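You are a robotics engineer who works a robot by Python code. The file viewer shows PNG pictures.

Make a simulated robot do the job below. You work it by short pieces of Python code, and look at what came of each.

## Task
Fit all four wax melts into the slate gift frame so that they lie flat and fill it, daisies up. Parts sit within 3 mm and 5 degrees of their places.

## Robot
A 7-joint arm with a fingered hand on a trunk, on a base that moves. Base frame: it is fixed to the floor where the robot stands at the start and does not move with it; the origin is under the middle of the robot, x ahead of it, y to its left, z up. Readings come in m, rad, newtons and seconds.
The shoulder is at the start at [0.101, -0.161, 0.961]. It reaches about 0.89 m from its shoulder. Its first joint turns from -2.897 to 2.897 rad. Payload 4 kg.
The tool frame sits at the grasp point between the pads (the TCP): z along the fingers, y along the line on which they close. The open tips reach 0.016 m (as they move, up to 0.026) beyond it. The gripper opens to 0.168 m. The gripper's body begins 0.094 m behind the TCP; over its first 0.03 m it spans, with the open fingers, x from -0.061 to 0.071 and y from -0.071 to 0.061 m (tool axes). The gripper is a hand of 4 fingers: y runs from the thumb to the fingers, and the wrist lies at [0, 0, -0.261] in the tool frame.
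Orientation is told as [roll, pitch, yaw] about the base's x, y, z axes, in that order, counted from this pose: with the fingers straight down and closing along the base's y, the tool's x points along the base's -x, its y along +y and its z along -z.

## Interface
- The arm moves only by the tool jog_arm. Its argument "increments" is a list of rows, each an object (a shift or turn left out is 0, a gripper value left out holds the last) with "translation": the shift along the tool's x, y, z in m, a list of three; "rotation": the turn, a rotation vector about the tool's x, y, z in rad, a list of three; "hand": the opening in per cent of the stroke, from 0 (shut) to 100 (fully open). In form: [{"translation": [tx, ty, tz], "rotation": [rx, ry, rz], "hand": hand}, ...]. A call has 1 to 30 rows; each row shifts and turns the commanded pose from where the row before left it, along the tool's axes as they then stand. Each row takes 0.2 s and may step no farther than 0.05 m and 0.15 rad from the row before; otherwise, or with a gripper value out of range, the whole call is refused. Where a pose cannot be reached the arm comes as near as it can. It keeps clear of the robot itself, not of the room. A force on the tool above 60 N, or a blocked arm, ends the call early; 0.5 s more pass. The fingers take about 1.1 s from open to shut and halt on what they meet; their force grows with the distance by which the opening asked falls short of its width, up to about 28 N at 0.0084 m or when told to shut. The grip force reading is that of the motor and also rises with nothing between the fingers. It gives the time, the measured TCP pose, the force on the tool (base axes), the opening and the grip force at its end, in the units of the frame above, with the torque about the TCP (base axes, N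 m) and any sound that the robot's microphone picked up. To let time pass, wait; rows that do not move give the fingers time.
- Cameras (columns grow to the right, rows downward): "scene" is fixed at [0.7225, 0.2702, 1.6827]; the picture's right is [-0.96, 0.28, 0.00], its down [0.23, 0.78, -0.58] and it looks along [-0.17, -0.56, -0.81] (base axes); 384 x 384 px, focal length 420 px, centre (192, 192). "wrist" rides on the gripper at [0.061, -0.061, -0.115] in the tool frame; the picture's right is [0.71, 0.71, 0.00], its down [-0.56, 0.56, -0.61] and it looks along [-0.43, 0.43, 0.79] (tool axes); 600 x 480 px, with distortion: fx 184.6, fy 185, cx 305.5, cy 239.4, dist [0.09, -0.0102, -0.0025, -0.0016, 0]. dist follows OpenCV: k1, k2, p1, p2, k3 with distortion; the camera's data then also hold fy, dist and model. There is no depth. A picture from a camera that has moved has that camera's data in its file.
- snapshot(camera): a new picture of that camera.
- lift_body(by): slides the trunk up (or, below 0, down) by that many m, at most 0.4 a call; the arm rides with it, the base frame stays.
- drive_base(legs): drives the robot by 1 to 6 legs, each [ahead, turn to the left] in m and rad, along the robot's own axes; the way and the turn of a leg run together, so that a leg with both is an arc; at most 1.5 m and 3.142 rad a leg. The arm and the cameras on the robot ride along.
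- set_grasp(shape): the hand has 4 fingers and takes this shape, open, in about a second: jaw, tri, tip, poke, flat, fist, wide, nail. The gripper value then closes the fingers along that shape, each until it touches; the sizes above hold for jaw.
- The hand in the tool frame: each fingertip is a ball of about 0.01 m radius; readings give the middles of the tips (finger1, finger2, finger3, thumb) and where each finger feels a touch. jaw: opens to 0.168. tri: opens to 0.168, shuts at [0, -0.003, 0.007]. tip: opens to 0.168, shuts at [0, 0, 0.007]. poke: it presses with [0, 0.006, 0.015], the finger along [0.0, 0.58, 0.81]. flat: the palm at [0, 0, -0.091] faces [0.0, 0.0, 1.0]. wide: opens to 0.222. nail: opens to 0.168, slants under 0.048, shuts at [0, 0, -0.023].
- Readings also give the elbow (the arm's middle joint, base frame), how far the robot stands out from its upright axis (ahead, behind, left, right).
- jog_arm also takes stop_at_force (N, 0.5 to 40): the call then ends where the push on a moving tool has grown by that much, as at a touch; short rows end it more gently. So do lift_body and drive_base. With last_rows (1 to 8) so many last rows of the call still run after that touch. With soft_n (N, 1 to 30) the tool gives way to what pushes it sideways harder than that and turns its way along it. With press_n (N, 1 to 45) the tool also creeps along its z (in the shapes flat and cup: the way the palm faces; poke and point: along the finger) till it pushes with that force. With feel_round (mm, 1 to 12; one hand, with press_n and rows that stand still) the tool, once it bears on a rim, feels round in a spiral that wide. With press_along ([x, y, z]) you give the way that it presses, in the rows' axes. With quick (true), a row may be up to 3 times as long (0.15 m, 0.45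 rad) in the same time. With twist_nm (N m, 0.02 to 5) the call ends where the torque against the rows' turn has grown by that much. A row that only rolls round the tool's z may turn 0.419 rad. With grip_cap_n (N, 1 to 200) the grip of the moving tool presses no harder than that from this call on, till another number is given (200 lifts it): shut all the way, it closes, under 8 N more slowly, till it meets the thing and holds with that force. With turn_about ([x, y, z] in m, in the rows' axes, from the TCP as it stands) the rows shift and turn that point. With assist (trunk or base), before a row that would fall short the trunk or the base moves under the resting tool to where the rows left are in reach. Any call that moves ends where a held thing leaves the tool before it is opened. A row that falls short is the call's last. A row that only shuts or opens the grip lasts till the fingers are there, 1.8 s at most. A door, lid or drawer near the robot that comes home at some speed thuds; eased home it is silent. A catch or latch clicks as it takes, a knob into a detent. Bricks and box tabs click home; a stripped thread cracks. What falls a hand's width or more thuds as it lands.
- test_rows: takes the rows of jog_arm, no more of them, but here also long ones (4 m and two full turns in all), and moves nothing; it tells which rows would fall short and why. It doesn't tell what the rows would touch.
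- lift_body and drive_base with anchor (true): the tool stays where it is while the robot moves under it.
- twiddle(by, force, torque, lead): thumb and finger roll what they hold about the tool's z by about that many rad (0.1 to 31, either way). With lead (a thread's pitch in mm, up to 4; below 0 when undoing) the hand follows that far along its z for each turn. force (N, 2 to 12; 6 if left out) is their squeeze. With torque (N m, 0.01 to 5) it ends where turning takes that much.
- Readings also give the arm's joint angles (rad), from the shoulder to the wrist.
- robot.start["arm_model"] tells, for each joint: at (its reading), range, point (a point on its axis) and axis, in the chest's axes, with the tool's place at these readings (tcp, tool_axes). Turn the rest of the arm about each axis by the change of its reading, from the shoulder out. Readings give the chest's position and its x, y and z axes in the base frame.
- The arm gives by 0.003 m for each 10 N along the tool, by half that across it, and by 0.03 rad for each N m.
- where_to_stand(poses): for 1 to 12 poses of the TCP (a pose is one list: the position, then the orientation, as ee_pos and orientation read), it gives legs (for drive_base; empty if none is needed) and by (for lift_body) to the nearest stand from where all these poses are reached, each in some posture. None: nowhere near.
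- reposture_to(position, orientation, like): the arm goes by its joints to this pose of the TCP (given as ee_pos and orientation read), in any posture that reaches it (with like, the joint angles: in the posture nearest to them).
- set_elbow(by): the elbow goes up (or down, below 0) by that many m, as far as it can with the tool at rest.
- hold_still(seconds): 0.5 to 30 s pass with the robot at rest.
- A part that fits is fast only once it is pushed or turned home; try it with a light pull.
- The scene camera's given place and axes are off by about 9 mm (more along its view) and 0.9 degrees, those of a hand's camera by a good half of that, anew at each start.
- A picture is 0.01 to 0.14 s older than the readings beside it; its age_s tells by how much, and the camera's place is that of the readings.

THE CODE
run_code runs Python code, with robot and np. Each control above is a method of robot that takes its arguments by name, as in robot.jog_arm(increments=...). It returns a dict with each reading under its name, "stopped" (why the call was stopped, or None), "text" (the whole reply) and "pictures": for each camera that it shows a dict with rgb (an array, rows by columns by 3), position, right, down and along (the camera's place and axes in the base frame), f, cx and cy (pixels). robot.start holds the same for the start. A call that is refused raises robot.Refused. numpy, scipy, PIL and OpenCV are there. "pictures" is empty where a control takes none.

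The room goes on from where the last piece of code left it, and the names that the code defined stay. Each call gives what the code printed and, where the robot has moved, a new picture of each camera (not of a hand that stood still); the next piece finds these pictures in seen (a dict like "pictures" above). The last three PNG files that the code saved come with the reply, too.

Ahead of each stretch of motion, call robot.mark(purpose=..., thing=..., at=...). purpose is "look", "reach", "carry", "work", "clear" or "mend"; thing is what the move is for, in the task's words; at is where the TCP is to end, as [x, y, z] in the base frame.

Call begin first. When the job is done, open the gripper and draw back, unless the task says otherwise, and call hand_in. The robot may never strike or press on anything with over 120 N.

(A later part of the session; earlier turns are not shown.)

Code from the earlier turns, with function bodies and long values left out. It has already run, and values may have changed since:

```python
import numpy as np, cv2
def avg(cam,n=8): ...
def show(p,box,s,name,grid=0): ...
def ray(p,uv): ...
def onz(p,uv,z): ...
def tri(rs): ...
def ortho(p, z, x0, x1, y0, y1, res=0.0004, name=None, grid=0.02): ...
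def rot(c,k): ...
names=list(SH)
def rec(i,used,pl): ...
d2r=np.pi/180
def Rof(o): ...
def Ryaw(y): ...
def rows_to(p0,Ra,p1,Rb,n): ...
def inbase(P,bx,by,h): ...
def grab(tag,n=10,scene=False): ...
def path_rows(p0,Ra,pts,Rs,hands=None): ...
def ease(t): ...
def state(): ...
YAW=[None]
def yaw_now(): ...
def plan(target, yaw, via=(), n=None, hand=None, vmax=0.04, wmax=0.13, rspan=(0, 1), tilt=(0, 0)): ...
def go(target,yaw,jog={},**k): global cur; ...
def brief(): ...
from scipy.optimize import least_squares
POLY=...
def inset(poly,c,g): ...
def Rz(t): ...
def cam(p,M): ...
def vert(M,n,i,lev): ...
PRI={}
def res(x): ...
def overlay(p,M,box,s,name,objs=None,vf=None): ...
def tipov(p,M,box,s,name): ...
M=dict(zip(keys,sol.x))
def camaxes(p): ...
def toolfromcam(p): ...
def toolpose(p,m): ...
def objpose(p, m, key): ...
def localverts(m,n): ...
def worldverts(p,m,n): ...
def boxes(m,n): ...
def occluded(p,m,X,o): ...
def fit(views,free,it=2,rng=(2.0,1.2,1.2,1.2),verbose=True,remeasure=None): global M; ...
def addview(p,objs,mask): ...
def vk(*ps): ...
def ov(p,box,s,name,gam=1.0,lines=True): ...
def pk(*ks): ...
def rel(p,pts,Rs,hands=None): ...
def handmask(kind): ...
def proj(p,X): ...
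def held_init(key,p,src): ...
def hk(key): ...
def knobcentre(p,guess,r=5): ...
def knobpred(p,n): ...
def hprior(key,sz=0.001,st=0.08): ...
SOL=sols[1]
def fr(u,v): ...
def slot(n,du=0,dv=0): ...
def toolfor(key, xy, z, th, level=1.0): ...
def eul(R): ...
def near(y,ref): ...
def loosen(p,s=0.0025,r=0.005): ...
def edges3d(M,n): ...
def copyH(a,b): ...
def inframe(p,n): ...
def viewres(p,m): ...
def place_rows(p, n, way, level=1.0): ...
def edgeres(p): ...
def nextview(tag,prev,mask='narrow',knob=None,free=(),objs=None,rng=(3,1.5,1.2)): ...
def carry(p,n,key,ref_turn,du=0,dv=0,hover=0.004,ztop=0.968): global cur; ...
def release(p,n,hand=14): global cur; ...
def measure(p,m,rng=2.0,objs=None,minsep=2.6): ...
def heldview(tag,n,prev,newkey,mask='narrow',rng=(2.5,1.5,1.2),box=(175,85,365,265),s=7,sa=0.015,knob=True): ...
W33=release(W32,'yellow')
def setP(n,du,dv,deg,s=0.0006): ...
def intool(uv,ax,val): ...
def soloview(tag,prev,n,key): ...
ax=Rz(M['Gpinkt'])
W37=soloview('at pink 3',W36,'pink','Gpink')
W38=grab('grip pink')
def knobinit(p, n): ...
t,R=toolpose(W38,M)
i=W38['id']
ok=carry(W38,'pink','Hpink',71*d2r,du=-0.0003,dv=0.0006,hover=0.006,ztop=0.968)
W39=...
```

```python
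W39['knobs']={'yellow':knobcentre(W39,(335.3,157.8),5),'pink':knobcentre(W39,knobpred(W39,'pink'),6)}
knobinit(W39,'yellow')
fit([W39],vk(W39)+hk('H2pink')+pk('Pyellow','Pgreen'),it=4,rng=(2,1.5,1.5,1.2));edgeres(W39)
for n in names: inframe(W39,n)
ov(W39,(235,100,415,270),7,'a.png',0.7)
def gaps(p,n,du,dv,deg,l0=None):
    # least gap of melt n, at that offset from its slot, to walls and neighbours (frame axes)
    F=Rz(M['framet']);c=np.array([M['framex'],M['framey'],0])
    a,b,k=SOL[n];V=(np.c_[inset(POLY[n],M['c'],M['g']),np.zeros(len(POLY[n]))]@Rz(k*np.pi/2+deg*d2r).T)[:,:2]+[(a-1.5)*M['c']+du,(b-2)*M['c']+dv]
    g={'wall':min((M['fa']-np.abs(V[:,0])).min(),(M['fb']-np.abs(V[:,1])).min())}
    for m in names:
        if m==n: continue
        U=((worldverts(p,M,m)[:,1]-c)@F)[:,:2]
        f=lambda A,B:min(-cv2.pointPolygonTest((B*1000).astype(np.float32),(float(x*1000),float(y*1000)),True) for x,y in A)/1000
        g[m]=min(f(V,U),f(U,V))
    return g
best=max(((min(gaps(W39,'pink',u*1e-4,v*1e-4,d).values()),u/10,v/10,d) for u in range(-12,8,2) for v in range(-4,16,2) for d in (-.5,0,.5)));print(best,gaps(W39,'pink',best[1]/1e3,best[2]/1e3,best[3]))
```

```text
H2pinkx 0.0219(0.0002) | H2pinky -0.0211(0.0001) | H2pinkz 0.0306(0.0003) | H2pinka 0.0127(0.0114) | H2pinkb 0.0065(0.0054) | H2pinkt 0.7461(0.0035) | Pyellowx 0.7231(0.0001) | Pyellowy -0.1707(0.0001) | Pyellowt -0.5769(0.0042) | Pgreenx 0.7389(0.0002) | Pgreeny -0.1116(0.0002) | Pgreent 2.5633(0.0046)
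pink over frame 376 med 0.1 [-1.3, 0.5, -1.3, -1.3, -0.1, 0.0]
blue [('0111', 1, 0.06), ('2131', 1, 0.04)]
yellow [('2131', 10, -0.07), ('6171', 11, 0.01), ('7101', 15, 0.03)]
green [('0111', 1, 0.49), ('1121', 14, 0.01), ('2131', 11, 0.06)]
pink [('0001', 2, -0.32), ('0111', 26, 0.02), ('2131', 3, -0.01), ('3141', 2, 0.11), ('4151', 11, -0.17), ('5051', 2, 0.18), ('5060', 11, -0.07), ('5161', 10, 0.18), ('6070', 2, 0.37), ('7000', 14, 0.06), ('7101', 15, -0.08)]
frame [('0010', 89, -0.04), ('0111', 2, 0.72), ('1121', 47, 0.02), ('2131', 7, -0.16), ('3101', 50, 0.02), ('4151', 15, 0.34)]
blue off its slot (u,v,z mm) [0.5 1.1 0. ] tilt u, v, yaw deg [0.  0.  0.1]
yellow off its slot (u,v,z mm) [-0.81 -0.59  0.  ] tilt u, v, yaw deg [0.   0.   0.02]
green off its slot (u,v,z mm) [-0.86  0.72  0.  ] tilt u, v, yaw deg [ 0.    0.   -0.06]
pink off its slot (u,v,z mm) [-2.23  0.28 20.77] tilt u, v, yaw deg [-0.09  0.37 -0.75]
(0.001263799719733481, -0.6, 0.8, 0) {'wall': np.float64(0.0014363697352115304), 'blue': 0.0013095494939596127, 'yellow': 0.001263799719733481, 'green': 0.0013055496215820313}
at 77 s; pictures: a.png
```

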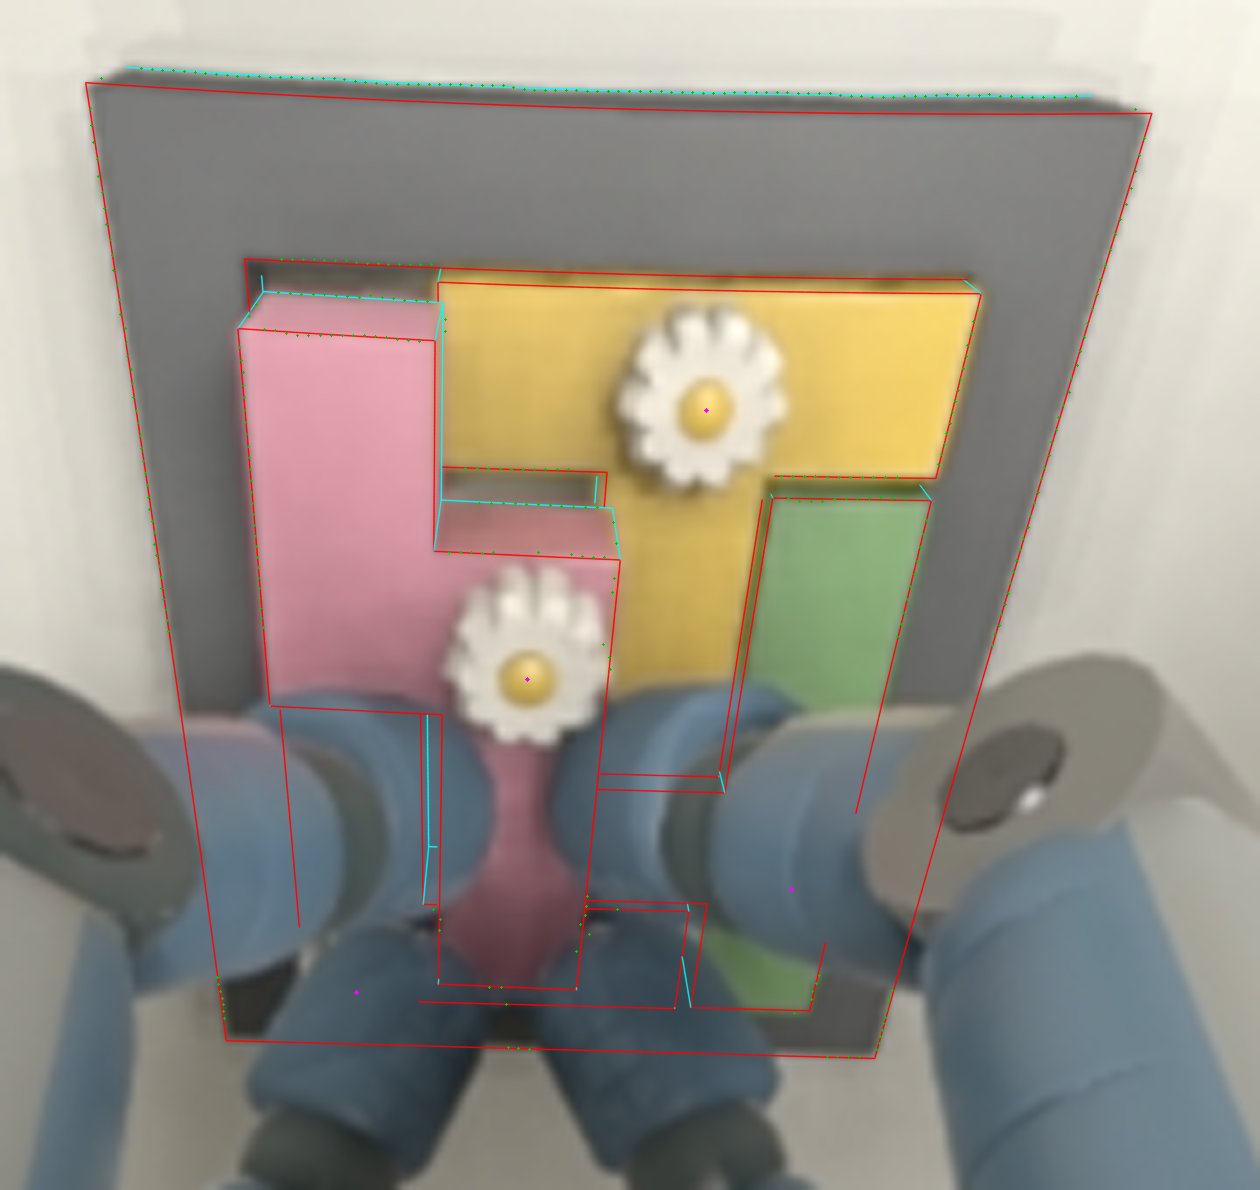

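```python
robot.mark(purpose='carry',thing='pink wax melt',at=list(toolfor('H2pink',slot('pink')[0],M['zt']+M['ff']+0.003,slot('pink')[1])[0]))
rows=place_rows(W39,'pink',[(-.0013,.0005,.0198,.6),(-.0005,.0006,.0183,1),(-.0005,.0006,.017,1)])
cur=robot.jog_arm(increments=rows);brief()
def heldview2(tag,prev,newkey,extra=()):
    p=grab(tag);o=dict(prev['objs']);old=o['pink'];copyH(old,newkey);o['pink']=newkey;addview(p,o,'narrow');loosen(p)
    for k,v in zip('xyzabt',(0.001,0.001,0.0005,.02,.02,0.02)): PRI[newkey+k]=(M[old+k],v)
    for k in range(3): M['v%d_%d'%(p['id'],k)]=M['v%d_%d'%(prev['id'],k)]
    p['knobs']={'yellow':knobcentre(p,knobpred(p,'yellow'),6),'pink':knobcentre(p,knobpred(p,'pink'),6)};knobinit(p,'yellow')
    fit([p],vk(p)+hk(newkey)+list(extra),it=3,rng=(2,1.5,1.2));l,e=inframe(p,'pink');print({k:round(v*1000,2) for k,v in gaps(p,'pink',l[0],l[1],e[2]).items()})
    ov(p,(235,100,415,270),7,'a.png',0.7);return p
W40=heldview2('pink centred',W39,'H3pink')
```

```text
{'stopped': None, 'time': 77.8, 'ee_pos': [0.767, -0.1391, 0.9352], 'orientation': [-0.006, -0.015, 0.25], 'wrist_force': [0.3, 0.4, -0.5], 'wrist_torque': [-0.04, 0.01, -0.02], 'finger_gap': 0.0156, 'finger_force': 5.0, 'fingertips': [[0.0187, 0.0003, 0.0079], [0.0003, 0.0169, 0.0059], [-0.0177, -0.0005, 0.0071], [0.0006, -0.0165, 0.0071]], 'joint angles': [0.665, -0.969, 0.442, 1.492, 0.005, 1.192, -1.761]}
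['touch: [[0.0194, -0.0052, 0.0169], [-0.0052, 0.0177, 0.0174], [-0.0176, 0.0045, 0.0171], [0.0047, -0.0162, 0.0171]]', "joints allow a turn about the tool's z of: [4.887, -1.222]"]
H3pinkx 0.0219(0.0002) | H3pinky -0.0210(0.0001) | H3pinkz 0.0307(0.0003) | H3pinka 0.0129(0.0110) | H3pinkb -0.0007(0.0059) | H3pinkt 0.7509(0.0038)
pink centred 395 med 0.11 [-0.9, 0.2, -1.9, -0.1, -3.8, 0.5]
pink off its slot (u,v,z mm) [ 0.06  1.02 17.12] tilt u, v, yaw deg [ 0.59 -0.23  0.51]
{'wall': np.float64(0.53), 'blue': 0.91, 'yellow': 1.71, 'green': 1.56}
at 78 s; pictures: scene, wrist, a.png
```

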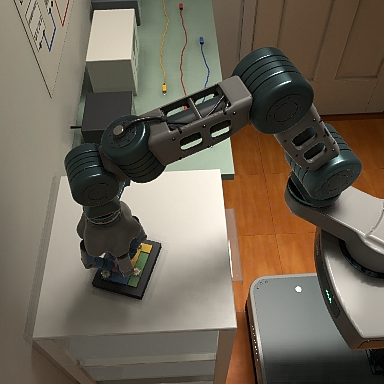

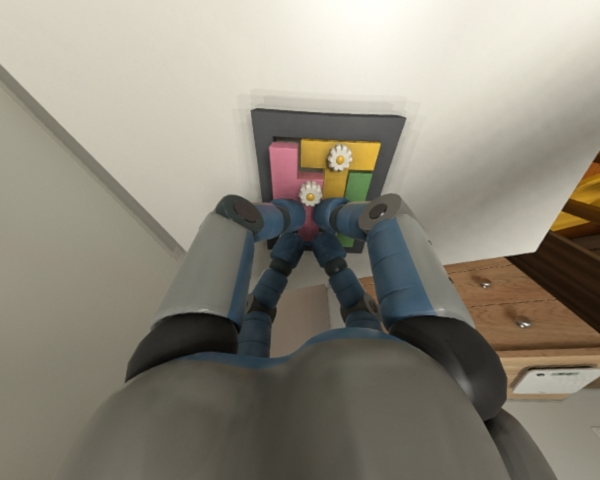

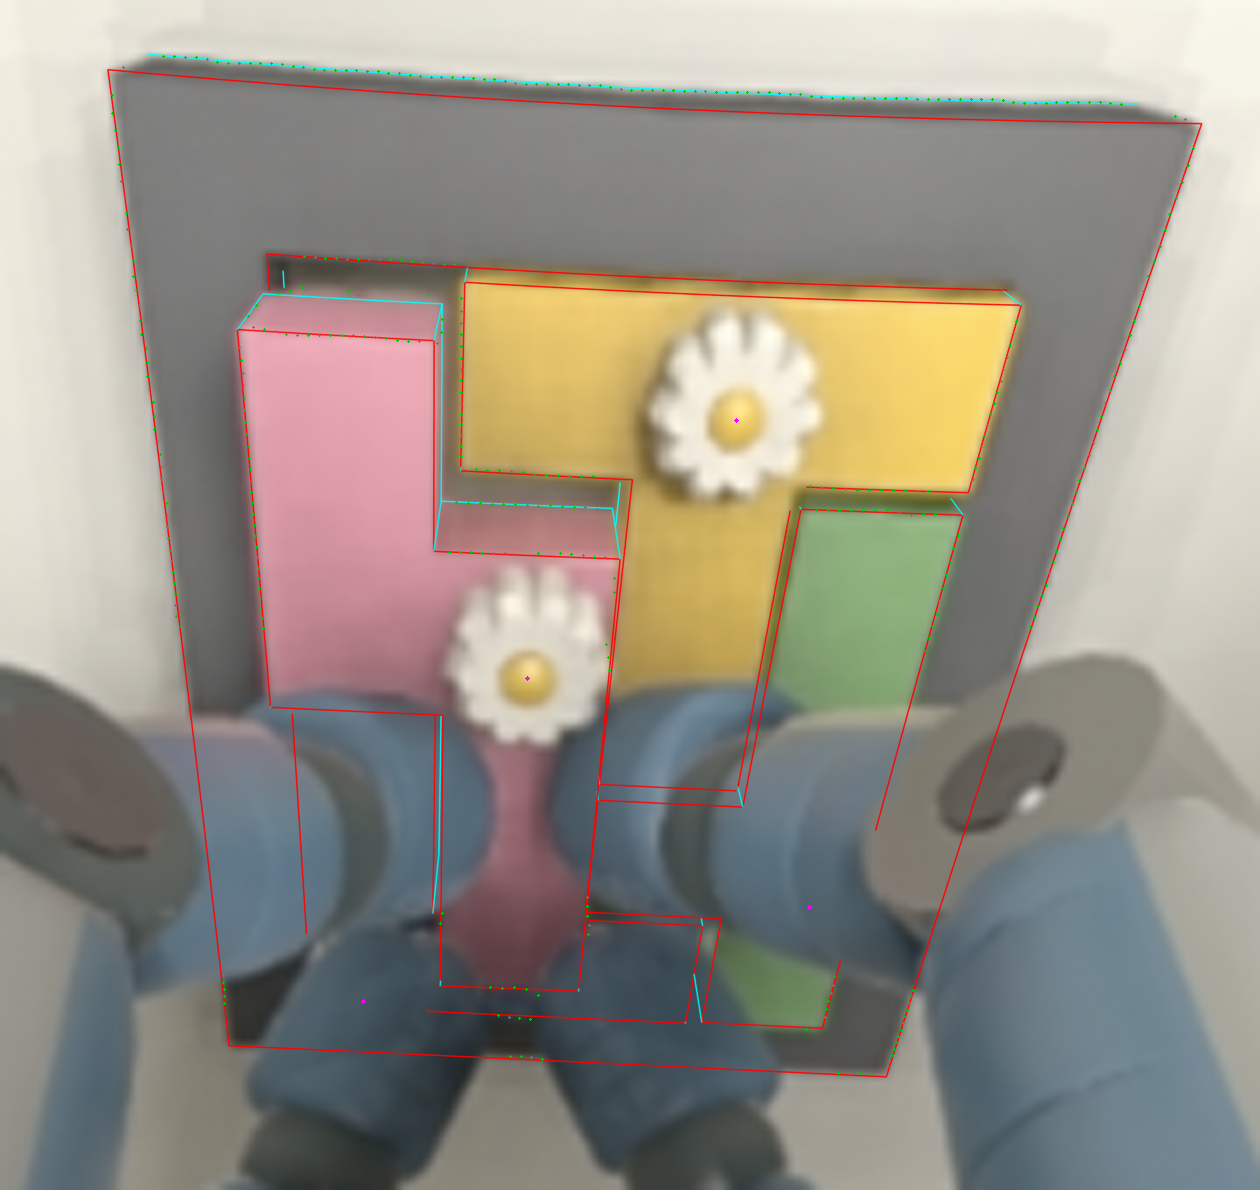

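```python
rows=place_rows(W40,'pink',[(-.0003,.0007,.016,.4),(-.0004,.0006,.014,.6),(-.0004,.0006,.0115,.6),(-.0004,.0006,.009,.6),(-.0004,.0006,.0065,.6),(-.0004,.0006,.0045,.6),(-.0004,.0006,.003,.6),(-.0004,.0006,.002,.6)])
cur=robot.jog_arm(increments=rows,stop_at_force=3);brief()
W41=heldview2('pink in frame',W40,'H4pink')
```

```text
{'stopped': "stopped in row 8: the force on the tool changed by as much as was asked; the commanded pose now lies on the row's line, as far along as the tool got", 'time': 80.0, 'ee_pos': [0.7656, -0.1414, 0.9236], 'orientation': [-0.001, -0.01, 0.24], 'wrist_force': [-1.3, -0.8, 0.7], 'wrist_torque': [0.03, -0.05, 0.01], 'finger_gap': 0.0159, 'finger_force': 4.6, 'fingertips': [[0.0187, 0.0003, 0.0079], [0.0003, 0.0169, 0.0059], [-0.0178, 0.0, 0.0063], [0.0006, -0.0165, 0.0071]], 'joint angles': [0.667, -0.967, 0.461, 1.508, -0.005, 1.164, -1.749]}
['touch: [[0.0188, -0.0043, 0.0173], [-0.0055, 0.0169, 0.0162], [-0.0196, 0.0045, 0.0157], [0.005, -0.0172, 0.0173]]', "joints allow a turn about the tool's z of: [4.887, -1.222]", "stopped in row 8: the force on the tool changed by as much as was asked; the commanded pose now lies on the row's line, as far along as the tool got"]
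H4pinkx 0.0218(0.0002) | H4pinky -0.0209(0.0002) | H4pinkz 0.0311(0.0003) | H4pinka 0.0080(0.0124) | H4pinkb -0.0103(0.0070) | H4pinkt 0.7377(0.0045)
pink in frame 473 med 0.13 [-0.1, 0.3, -1.5, 6.3, -2.5, 0.4]
pink off its slot (u,v,z mm) [-0.38 -0.19  3.67] tilt u, v, yaw deg [ 1.36  0.22 -0.79]
{'wall': np.float64(0.28), 'blue': 1.31, 'yellow': 1.09, 'green': 1.96}
at 80 s; pictures: scene, wrist, a.png
```

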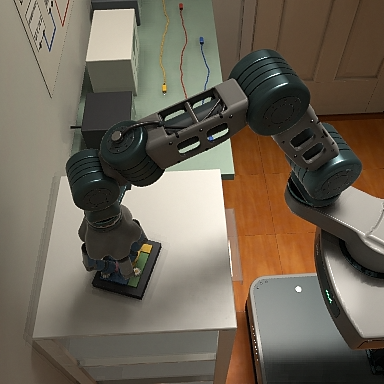

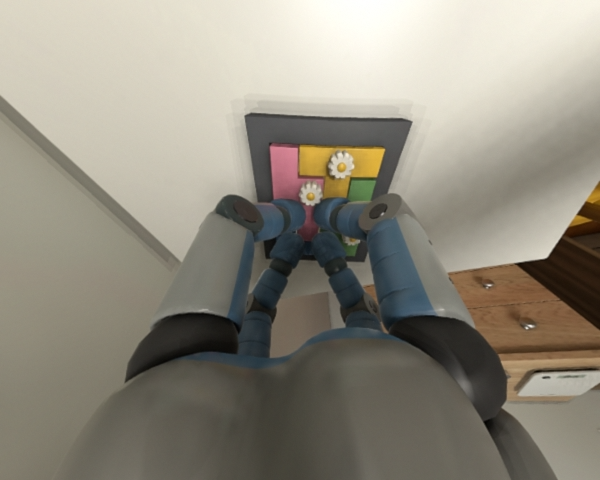

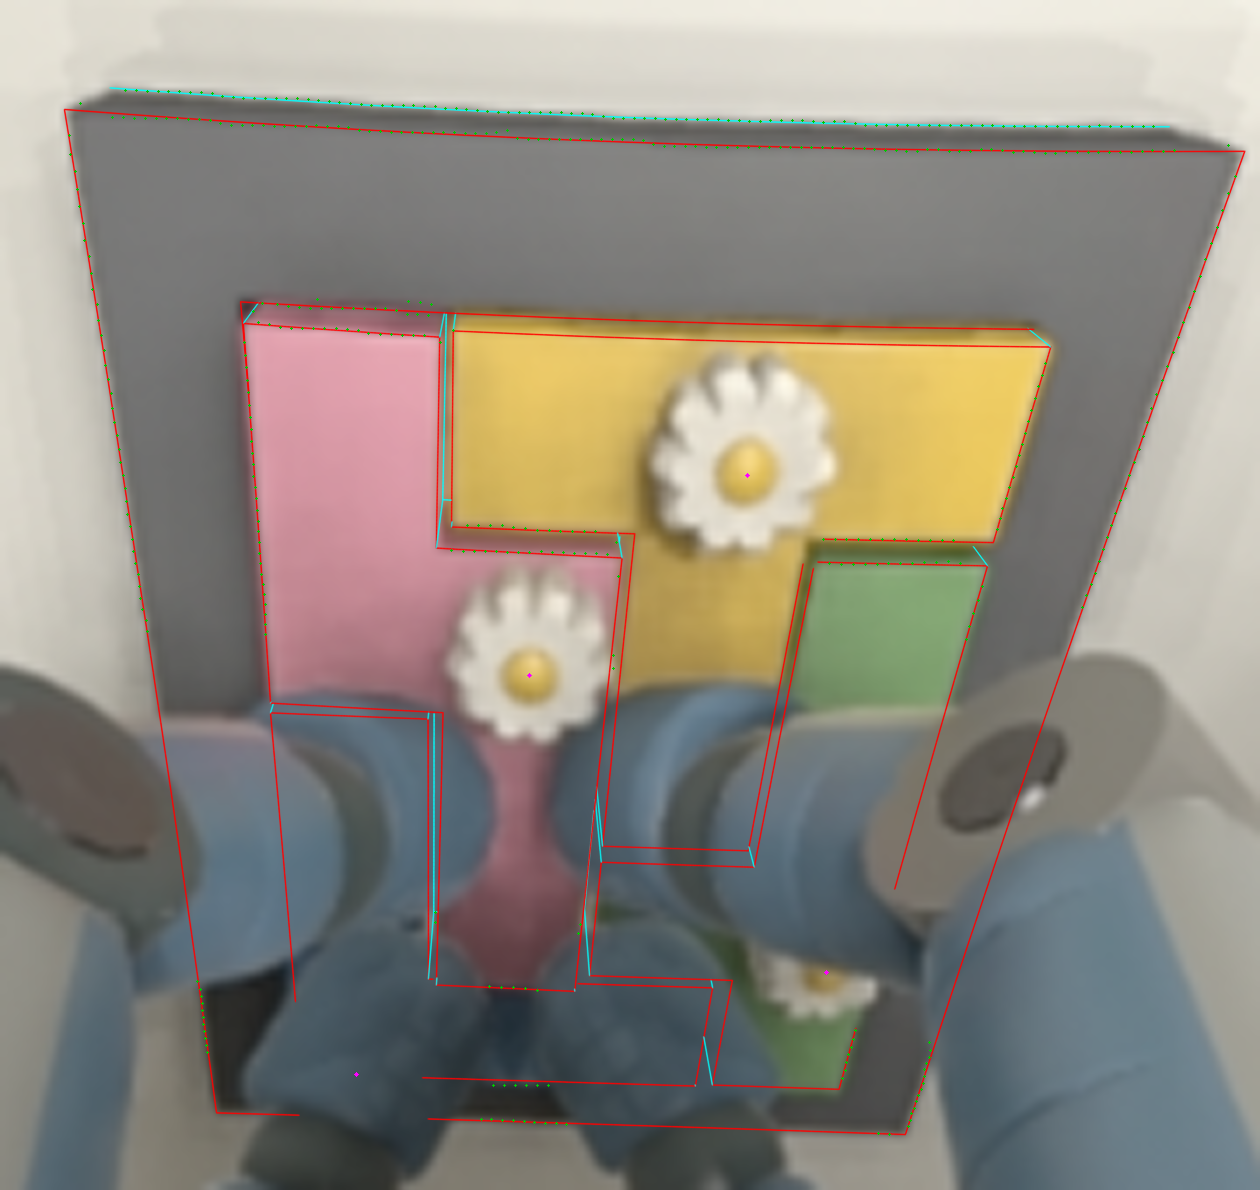

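```python
t,R=objpose(W41,M,'H4pink');M['Ppinkx'],M['Ppinky'],M['Ppinkt']=float(t[0]),float(t[1]),float(np.arctan2(R[1,0],R[0,0]))
tt,Rt=toolpose(W41,M);up=Rt.T@[0,0,1]
robot.mark(purpose='clear',thing='pink wax melt',at=[tt[0],tt[1],tt[2]+0.03])
d=Rt.T@Rz(M['framet'])@[-0.0003,-0.0004,0]
cur=robot.jog_arm(increments=[{'translation':[float(v) for v in d],'hand':11.6},{},{}]+[{'translation':[float(v) for v in up*s]} for s in (0.003,0.006,0.010,0.011)]);brief()
o=dict(W41['objs']);o['pink']='Ppink'
for c,v in zip('xyt',(.002,.002,0.03)): PRI['Ppink'+c]=(M['Ppink'+c],v)
W42=grab('pink released');addview(W42,o,'narrow');loosen(W42)
for k in range(3): M['v%d_%d'%(W42['id'],k)]=M['v%d_%d'%(W41['id'],k)]
W42['knobs']={n:knobcentre(W42,knobpred(W42,n),5) for n in ('yellow','pink')};knobinit(W42,'yellow')
fit([W42],vk(W42)+pk('Ppink','Pyellow','Pgreen','Pblue'),it=3,rng=(2,1.5,1.2))
for n in names: inframe(W42,n)
ov(W42,(235,100,415,270),7,'a.png',0.7)
```

```text
{'stopped': None, 'time': 81.9, 'ee_pos': [0.7656, -0.1397, 0.9535], 'orientation': [-0.001, -0.01, 0.24], 'wrist_force': [-1.0, -0.2, -0.2], 'wrist_torque': [0.02, 0.0, -0.01], 'finger_gap': 0.0197, 'finger_force': 0.1, 'fingertips': [[0.0203, 0.0, 0.0057], [0.0004, 0.0195, 0.0058], [-0.0187, 0.0011, 0.0071], [-0.0007, -0.0189, 0.0067]], 'joint angles': [0.644, -0.942, 0.419, 1.464, -0.003, 1.25, -1.752]}
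["joints allow a turn about the tool's z of: [4.887, -1.222]"]
Ppinkx 0.7504(0.0003) | Ppinky -0.1647(0.0002) | Ppinkt 0.9910(0.0113) | Pyellowx 0.7233(0.0001) | Pyellowy -0.1704(0.0002) | Pyellowt -0.5728(0.0074) | Pgreenx 0.7391(0.0003) | Pgreeny -0.1115(0.0002) | Pgreent 2.5623(0.0079) | Pbluex 0.7985(0.0003) | Pbluey -0.1268(0.0004) | Pbluet 4.1353(0.0080)
pink released 192 med 0.07 [-1.0, 1.2, 0.1, 1.0, -0.3, 1.8]
blue off its slot (u,v,z mm) [0.56 1.58 0.  ] tilt u, v, yaw deg [0.   0.   0.01]
yellow off its slot (u,v,z mm) [-0.78 -0.22  0.  ] tilt u, v, yaw deg [0.   0.   0.25]
green off its slot (u,v,z mm) [-0.79  0.94  0.  ] tilt u, v, yaw deg [ 0.    0.   -0.12]
pink off its slot (u,v,z mm) [-0.17  0.35  0.  ] tilt u, v, yaw deg [ 0.    0.   -0.15]
at 82 s; pictures: scene, wrist, a.png
```

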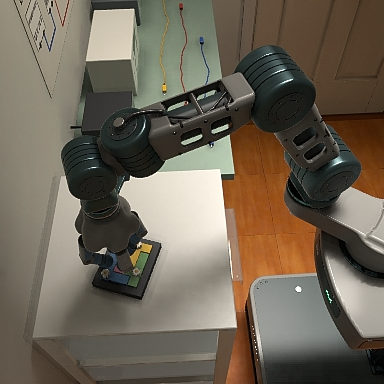

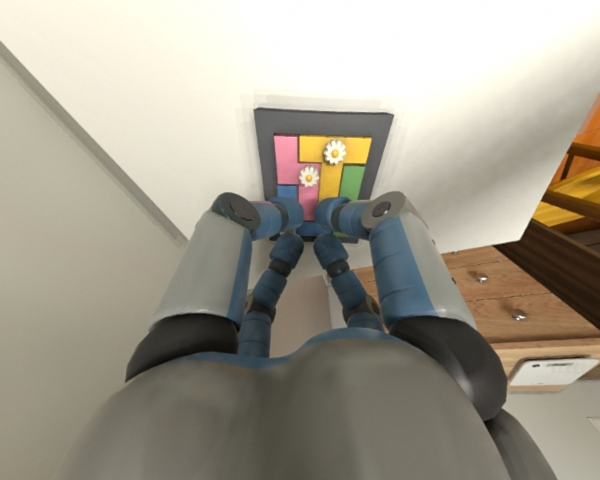

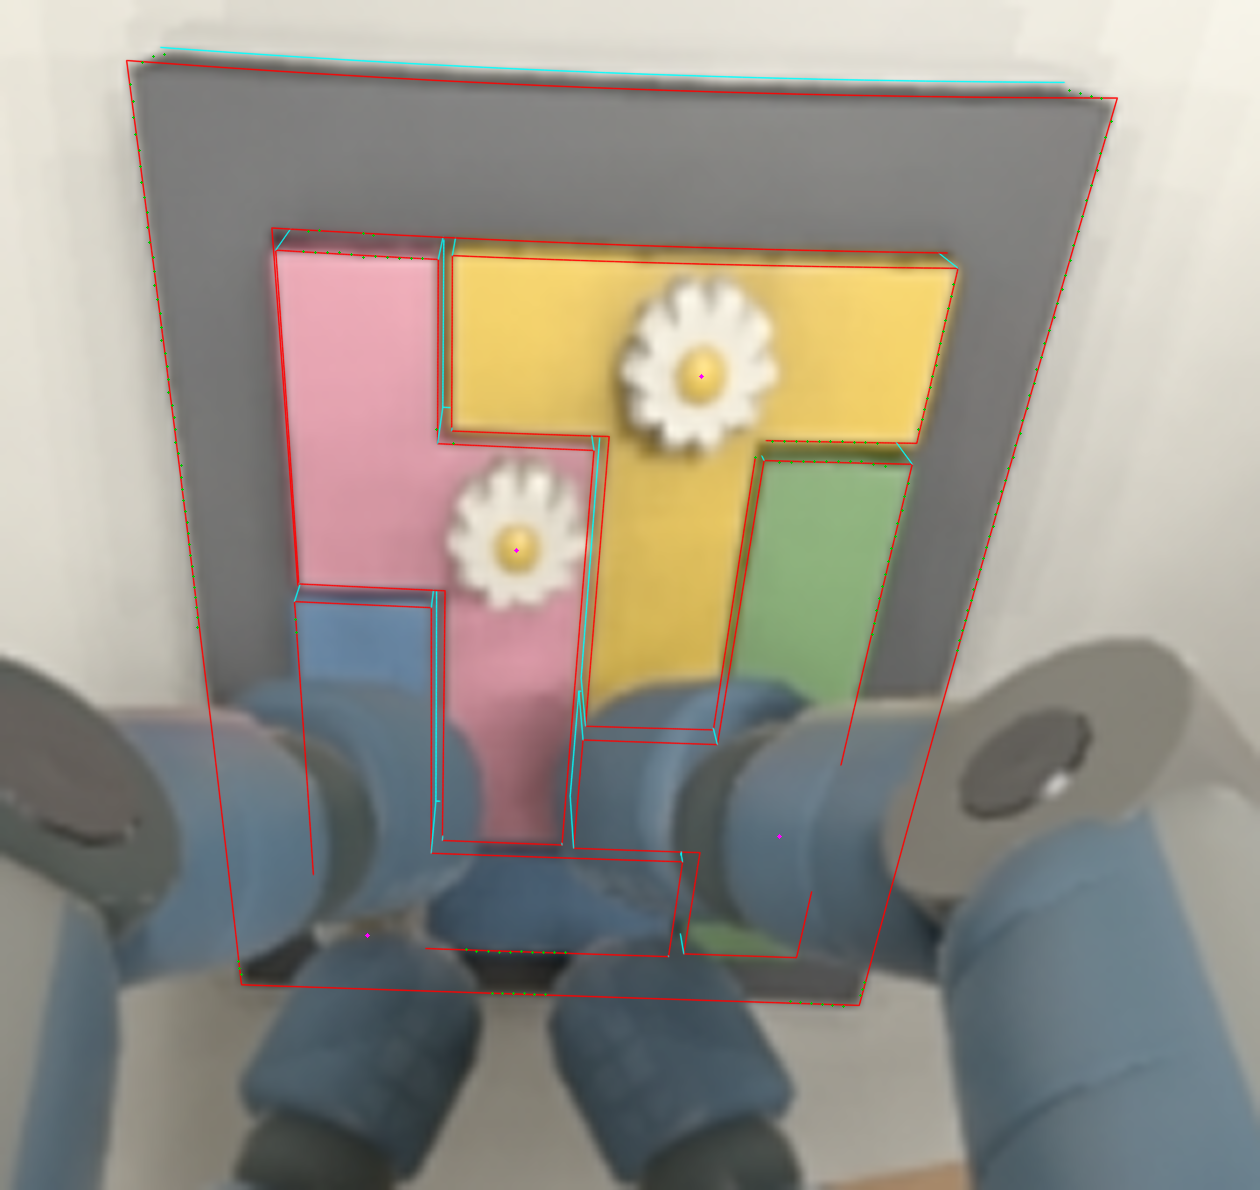

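```python
tg=[0.688,-0.243,1.03]
robot.mark(purpose='clear',thing='slate gift frame',at=tg)
p0,_=state()
rows=plan(tg,YAW[0],via=[[p0[0],p0[1],1.0]],vmax=0.03)
for i,r in enumerate(rows): r['hand']=float(min(100,12+88*(i+1)/4))
cur=robot.jog_arm(increments=rows,grip_cap_n=200);brief()
W43=grab('final',16);S43=avg('scene',10)
addview(W43,W42['objs'],'open');loosen(W43)
W43['knobs']={n:knobcentre(W43,knobpred(W43,n),3) for n in names};knobinit(W43,'yellow')
W43['knobs']={n:knobcentre(W43,knobpred(W43,n),3) for n in names}
fit([W43],vk(W43),it=3,rng=(2,1.5,1.2))
ov(W43,(260,195,360,285),12,'a.png',0.8);ov(W43,(260,195,360,285),12,'b.png',0.8,lines=False)
S43['mask']=np.zeros((384,384),np.uint8);S43['objs']=dict(W43['objs']);S43['tag']='scene end';S43['sig']=0.7
ov(S43,(85,222,175,308),10,'c.png',0.8)
```

```text
{'stopped': None, 'time': 84.0, 'ee_pos': [0.6886, -0.2429, 1.0292], 'orientation': [-0.004, -0.004, 0.234], 'wrist_force': [0.2, 0.3, -0.3], 'wrist_torque': [0.01, 0.01, 0.0], 'finger_gap': 0.1674, 'finger_force': 0.0, 'fingertips': [[0.0932, 0.0003, 0.0069], [0.0005, 0.0931, 0.0075], [-0.0934, 0.0001, 0.0069], [0.0007, -0.0925, 0.0075]], 'joint angles': [0.815, -0.892, 0.195, 1.511, 0.012, 1.431, -1.981]}
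["joints allow a turn about the tool's z of: [5.236, -1.047]"]
scene noise 0.7274094945971049

final 214 med 0.11 [-1.3, 0.8, -1.5, 4.6, 1.1, -0.3]
at 84 s; pictures: scene, wrist, a.png, b.png, c.png
```

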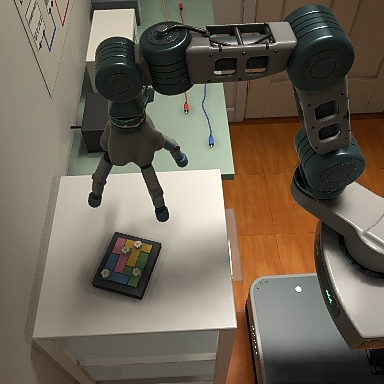

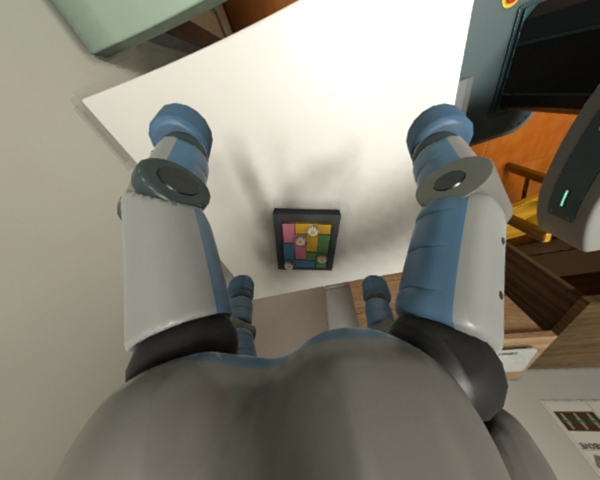

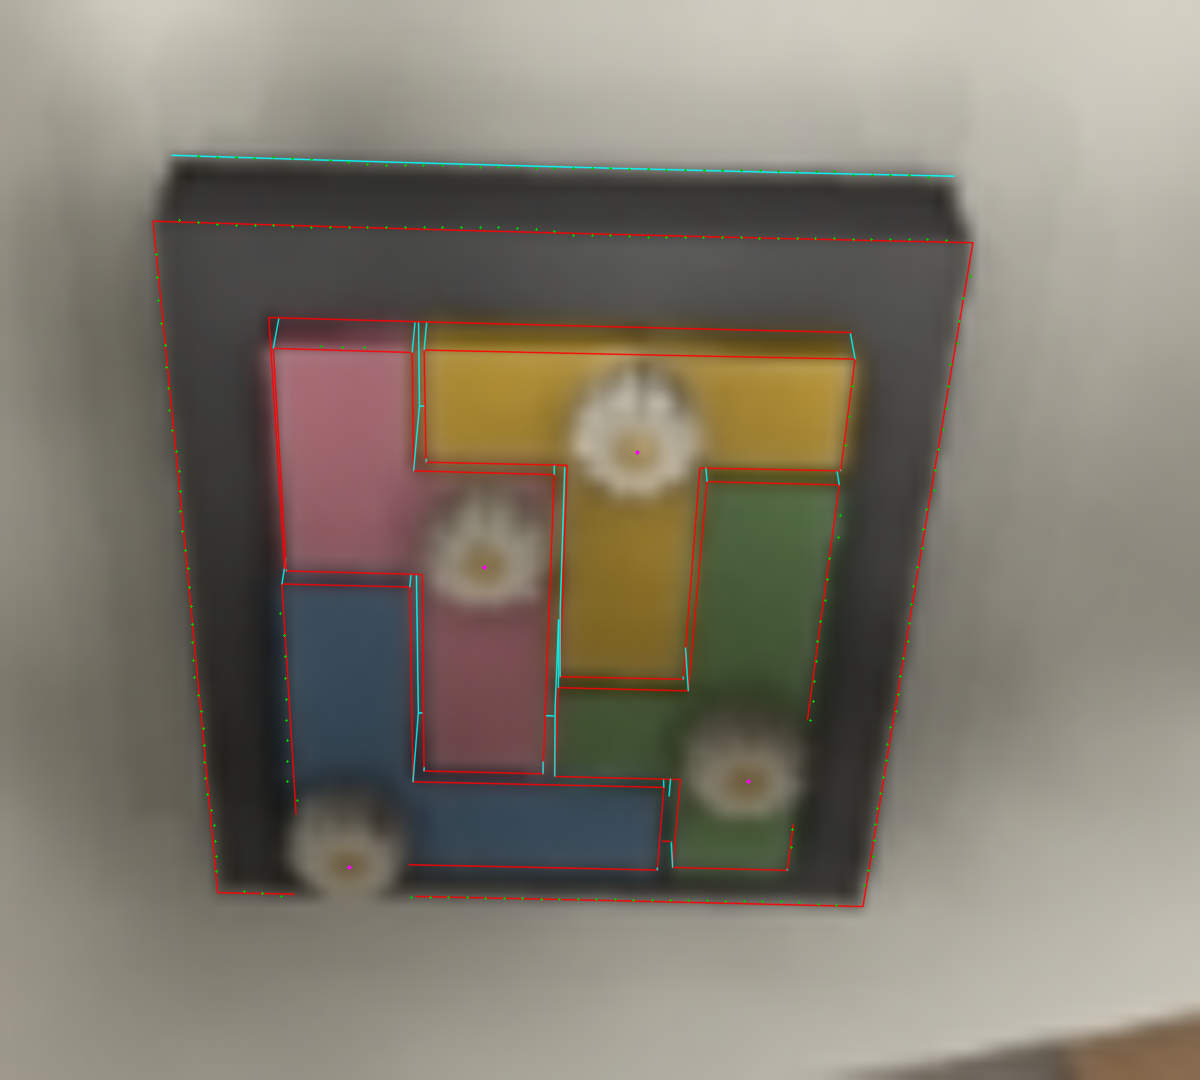

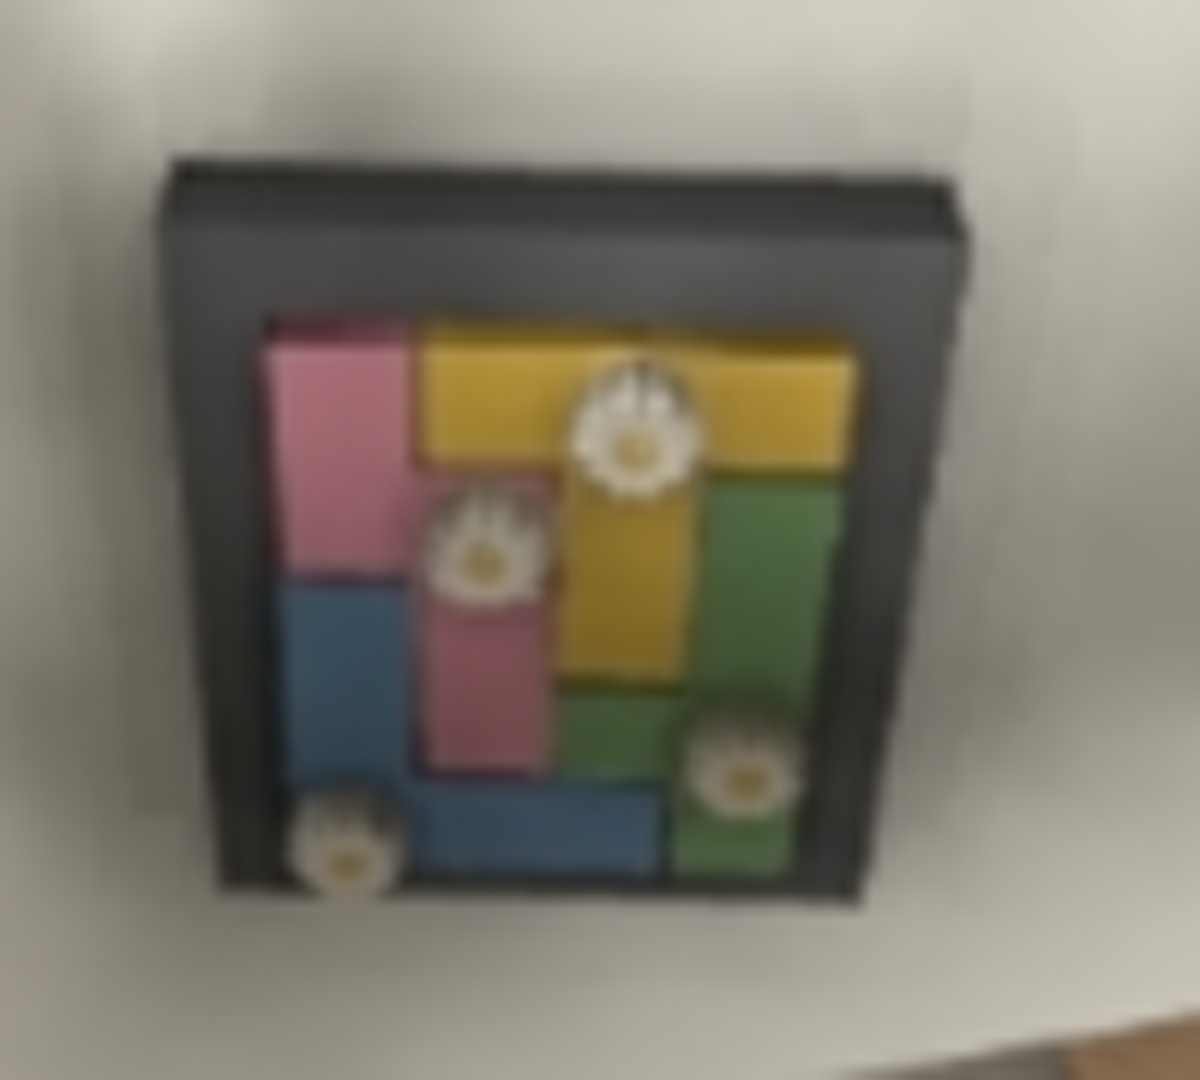

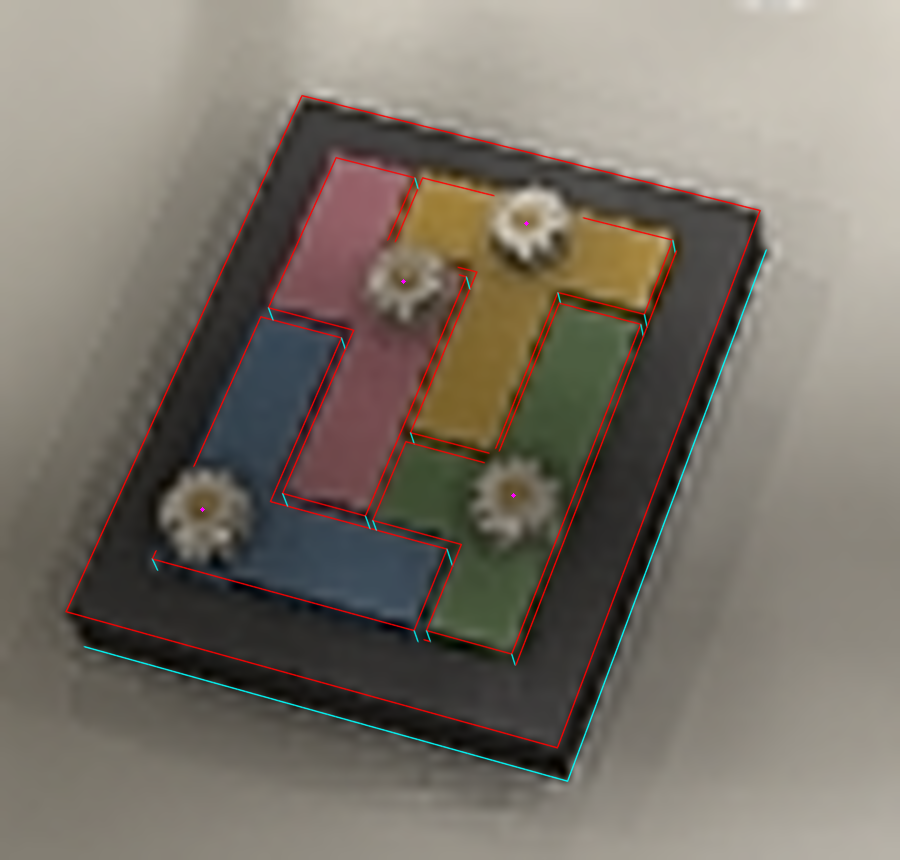

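```python
F=Rz(M['framet'])
for n in names:
    a,b,k=SOL[n];us=knobcentre(S43,knobpred(S43,n),2)
    X,e=tri([ray(cam(S43,M),us),ray(cam(W43,M),W43['knobs'][n])])
    l=F.T@(X-[M['framex'],M['framey'],M['zt']+M['ff']+M['th']+M['kh']])-[(a-1.5)*M['c'],(b-2)*M['c'],0]
    print(n,'daisy off its place u,v,z mm',(l*1000).round(1),'ray miss',round(e[0]*1000,1))
```

```text
blue daisy off its place u,v,z mm [0.8 0.7 0.6] ray miss 0.0
yellow daisy off its place u,v,z mm [-2.4  1.4  5.2] ray miss 0.5
green daisy off its place u,v,z mm [-0.8  0.8  0.6] ray miss 0.1
pink daisy off its place u,v,z mm [-1.4  0.8  0.9] ray miss 0.3
at 84 s; pictures: none, as the robot has not moved
```

```python
def centre2(p,g,r):
    s=10;x0,y0=int(round(g[0]))-5,int(round(g[1]))-5
    c=cv2.resize(p['rgb'][y0:y0+11,x0:x0+11].astype(np.float32),None,fx=s,fy=s,interpolation=cv2.INTER_CUBIC)
    Y,X=(np.mgrid[:11*s,:11*s]+.5)/s-.5;m=np.hypot(X+x0-g[0],Y+y0-g[1])<r
    b=c[...,2];w=np.clip(np.percentile(b[m],55)-b,0,None)*m
    return np.array([x0+(w*X).sum()/w.sum(),y0+(w*Y).sum()/w.sum()])
n='yellow';a,b,k=SOL[n]
print('first used',knobcentre(S43,knobpred(S43,n),2),W43['knobs'][n],'flat would be',knobpred(S43,n),knobpred(W43,n))
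us=centre2(S43,knobpred(S43,n),2.2);uw=centre2(W43,knobpred(W43,n),2.8);print('tight',us,uw)
for rs in ([ray(cam(S43,M),us),ray(cam(W43,M),uw)],[ray(cam(S43,M),us),ray(cam(W42,M),W42['knobs'][n])]):
    X,e=tri(rs);print(((F.T@(X-[M['framex'],M['framey'],M['zt']+M['ff']+M['th']+M['kh']])-[(a-1.5)*M['c'],(b-2)*M['c'],0])*1000).round(1))
show(S43,(112,232,158,272),22,'a.png')
```

```text
first used [137.04658715 243.47670643] [314.07622175 235.1075776 ] flat would be [137.17055743 243.85788205] [312.69627598 232.28287594]
tight [137.06780525 243.52110278] [312.33226138 232.2901715 ]
[-0.3 -0.6  0.5]
[-0.5 -0.5  0.9]
at 84 s; pictures: a.png
```

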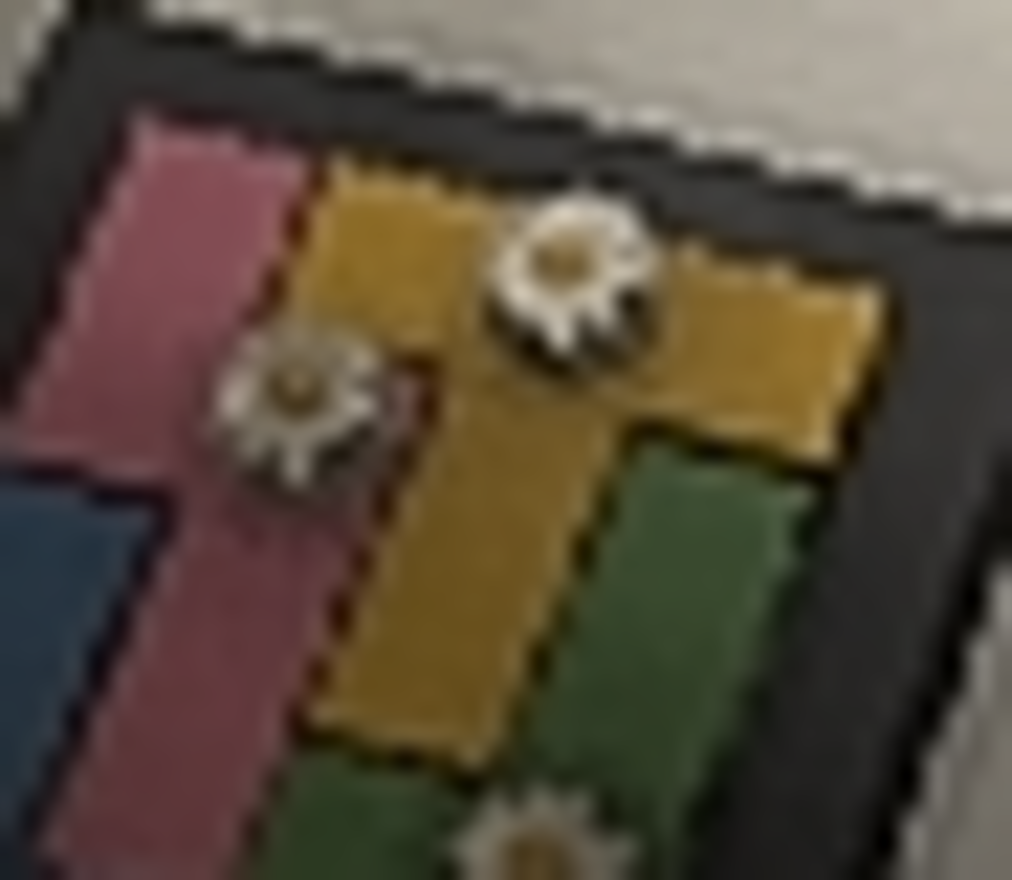

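Request:
hand_in()

```text
Handed in.
```

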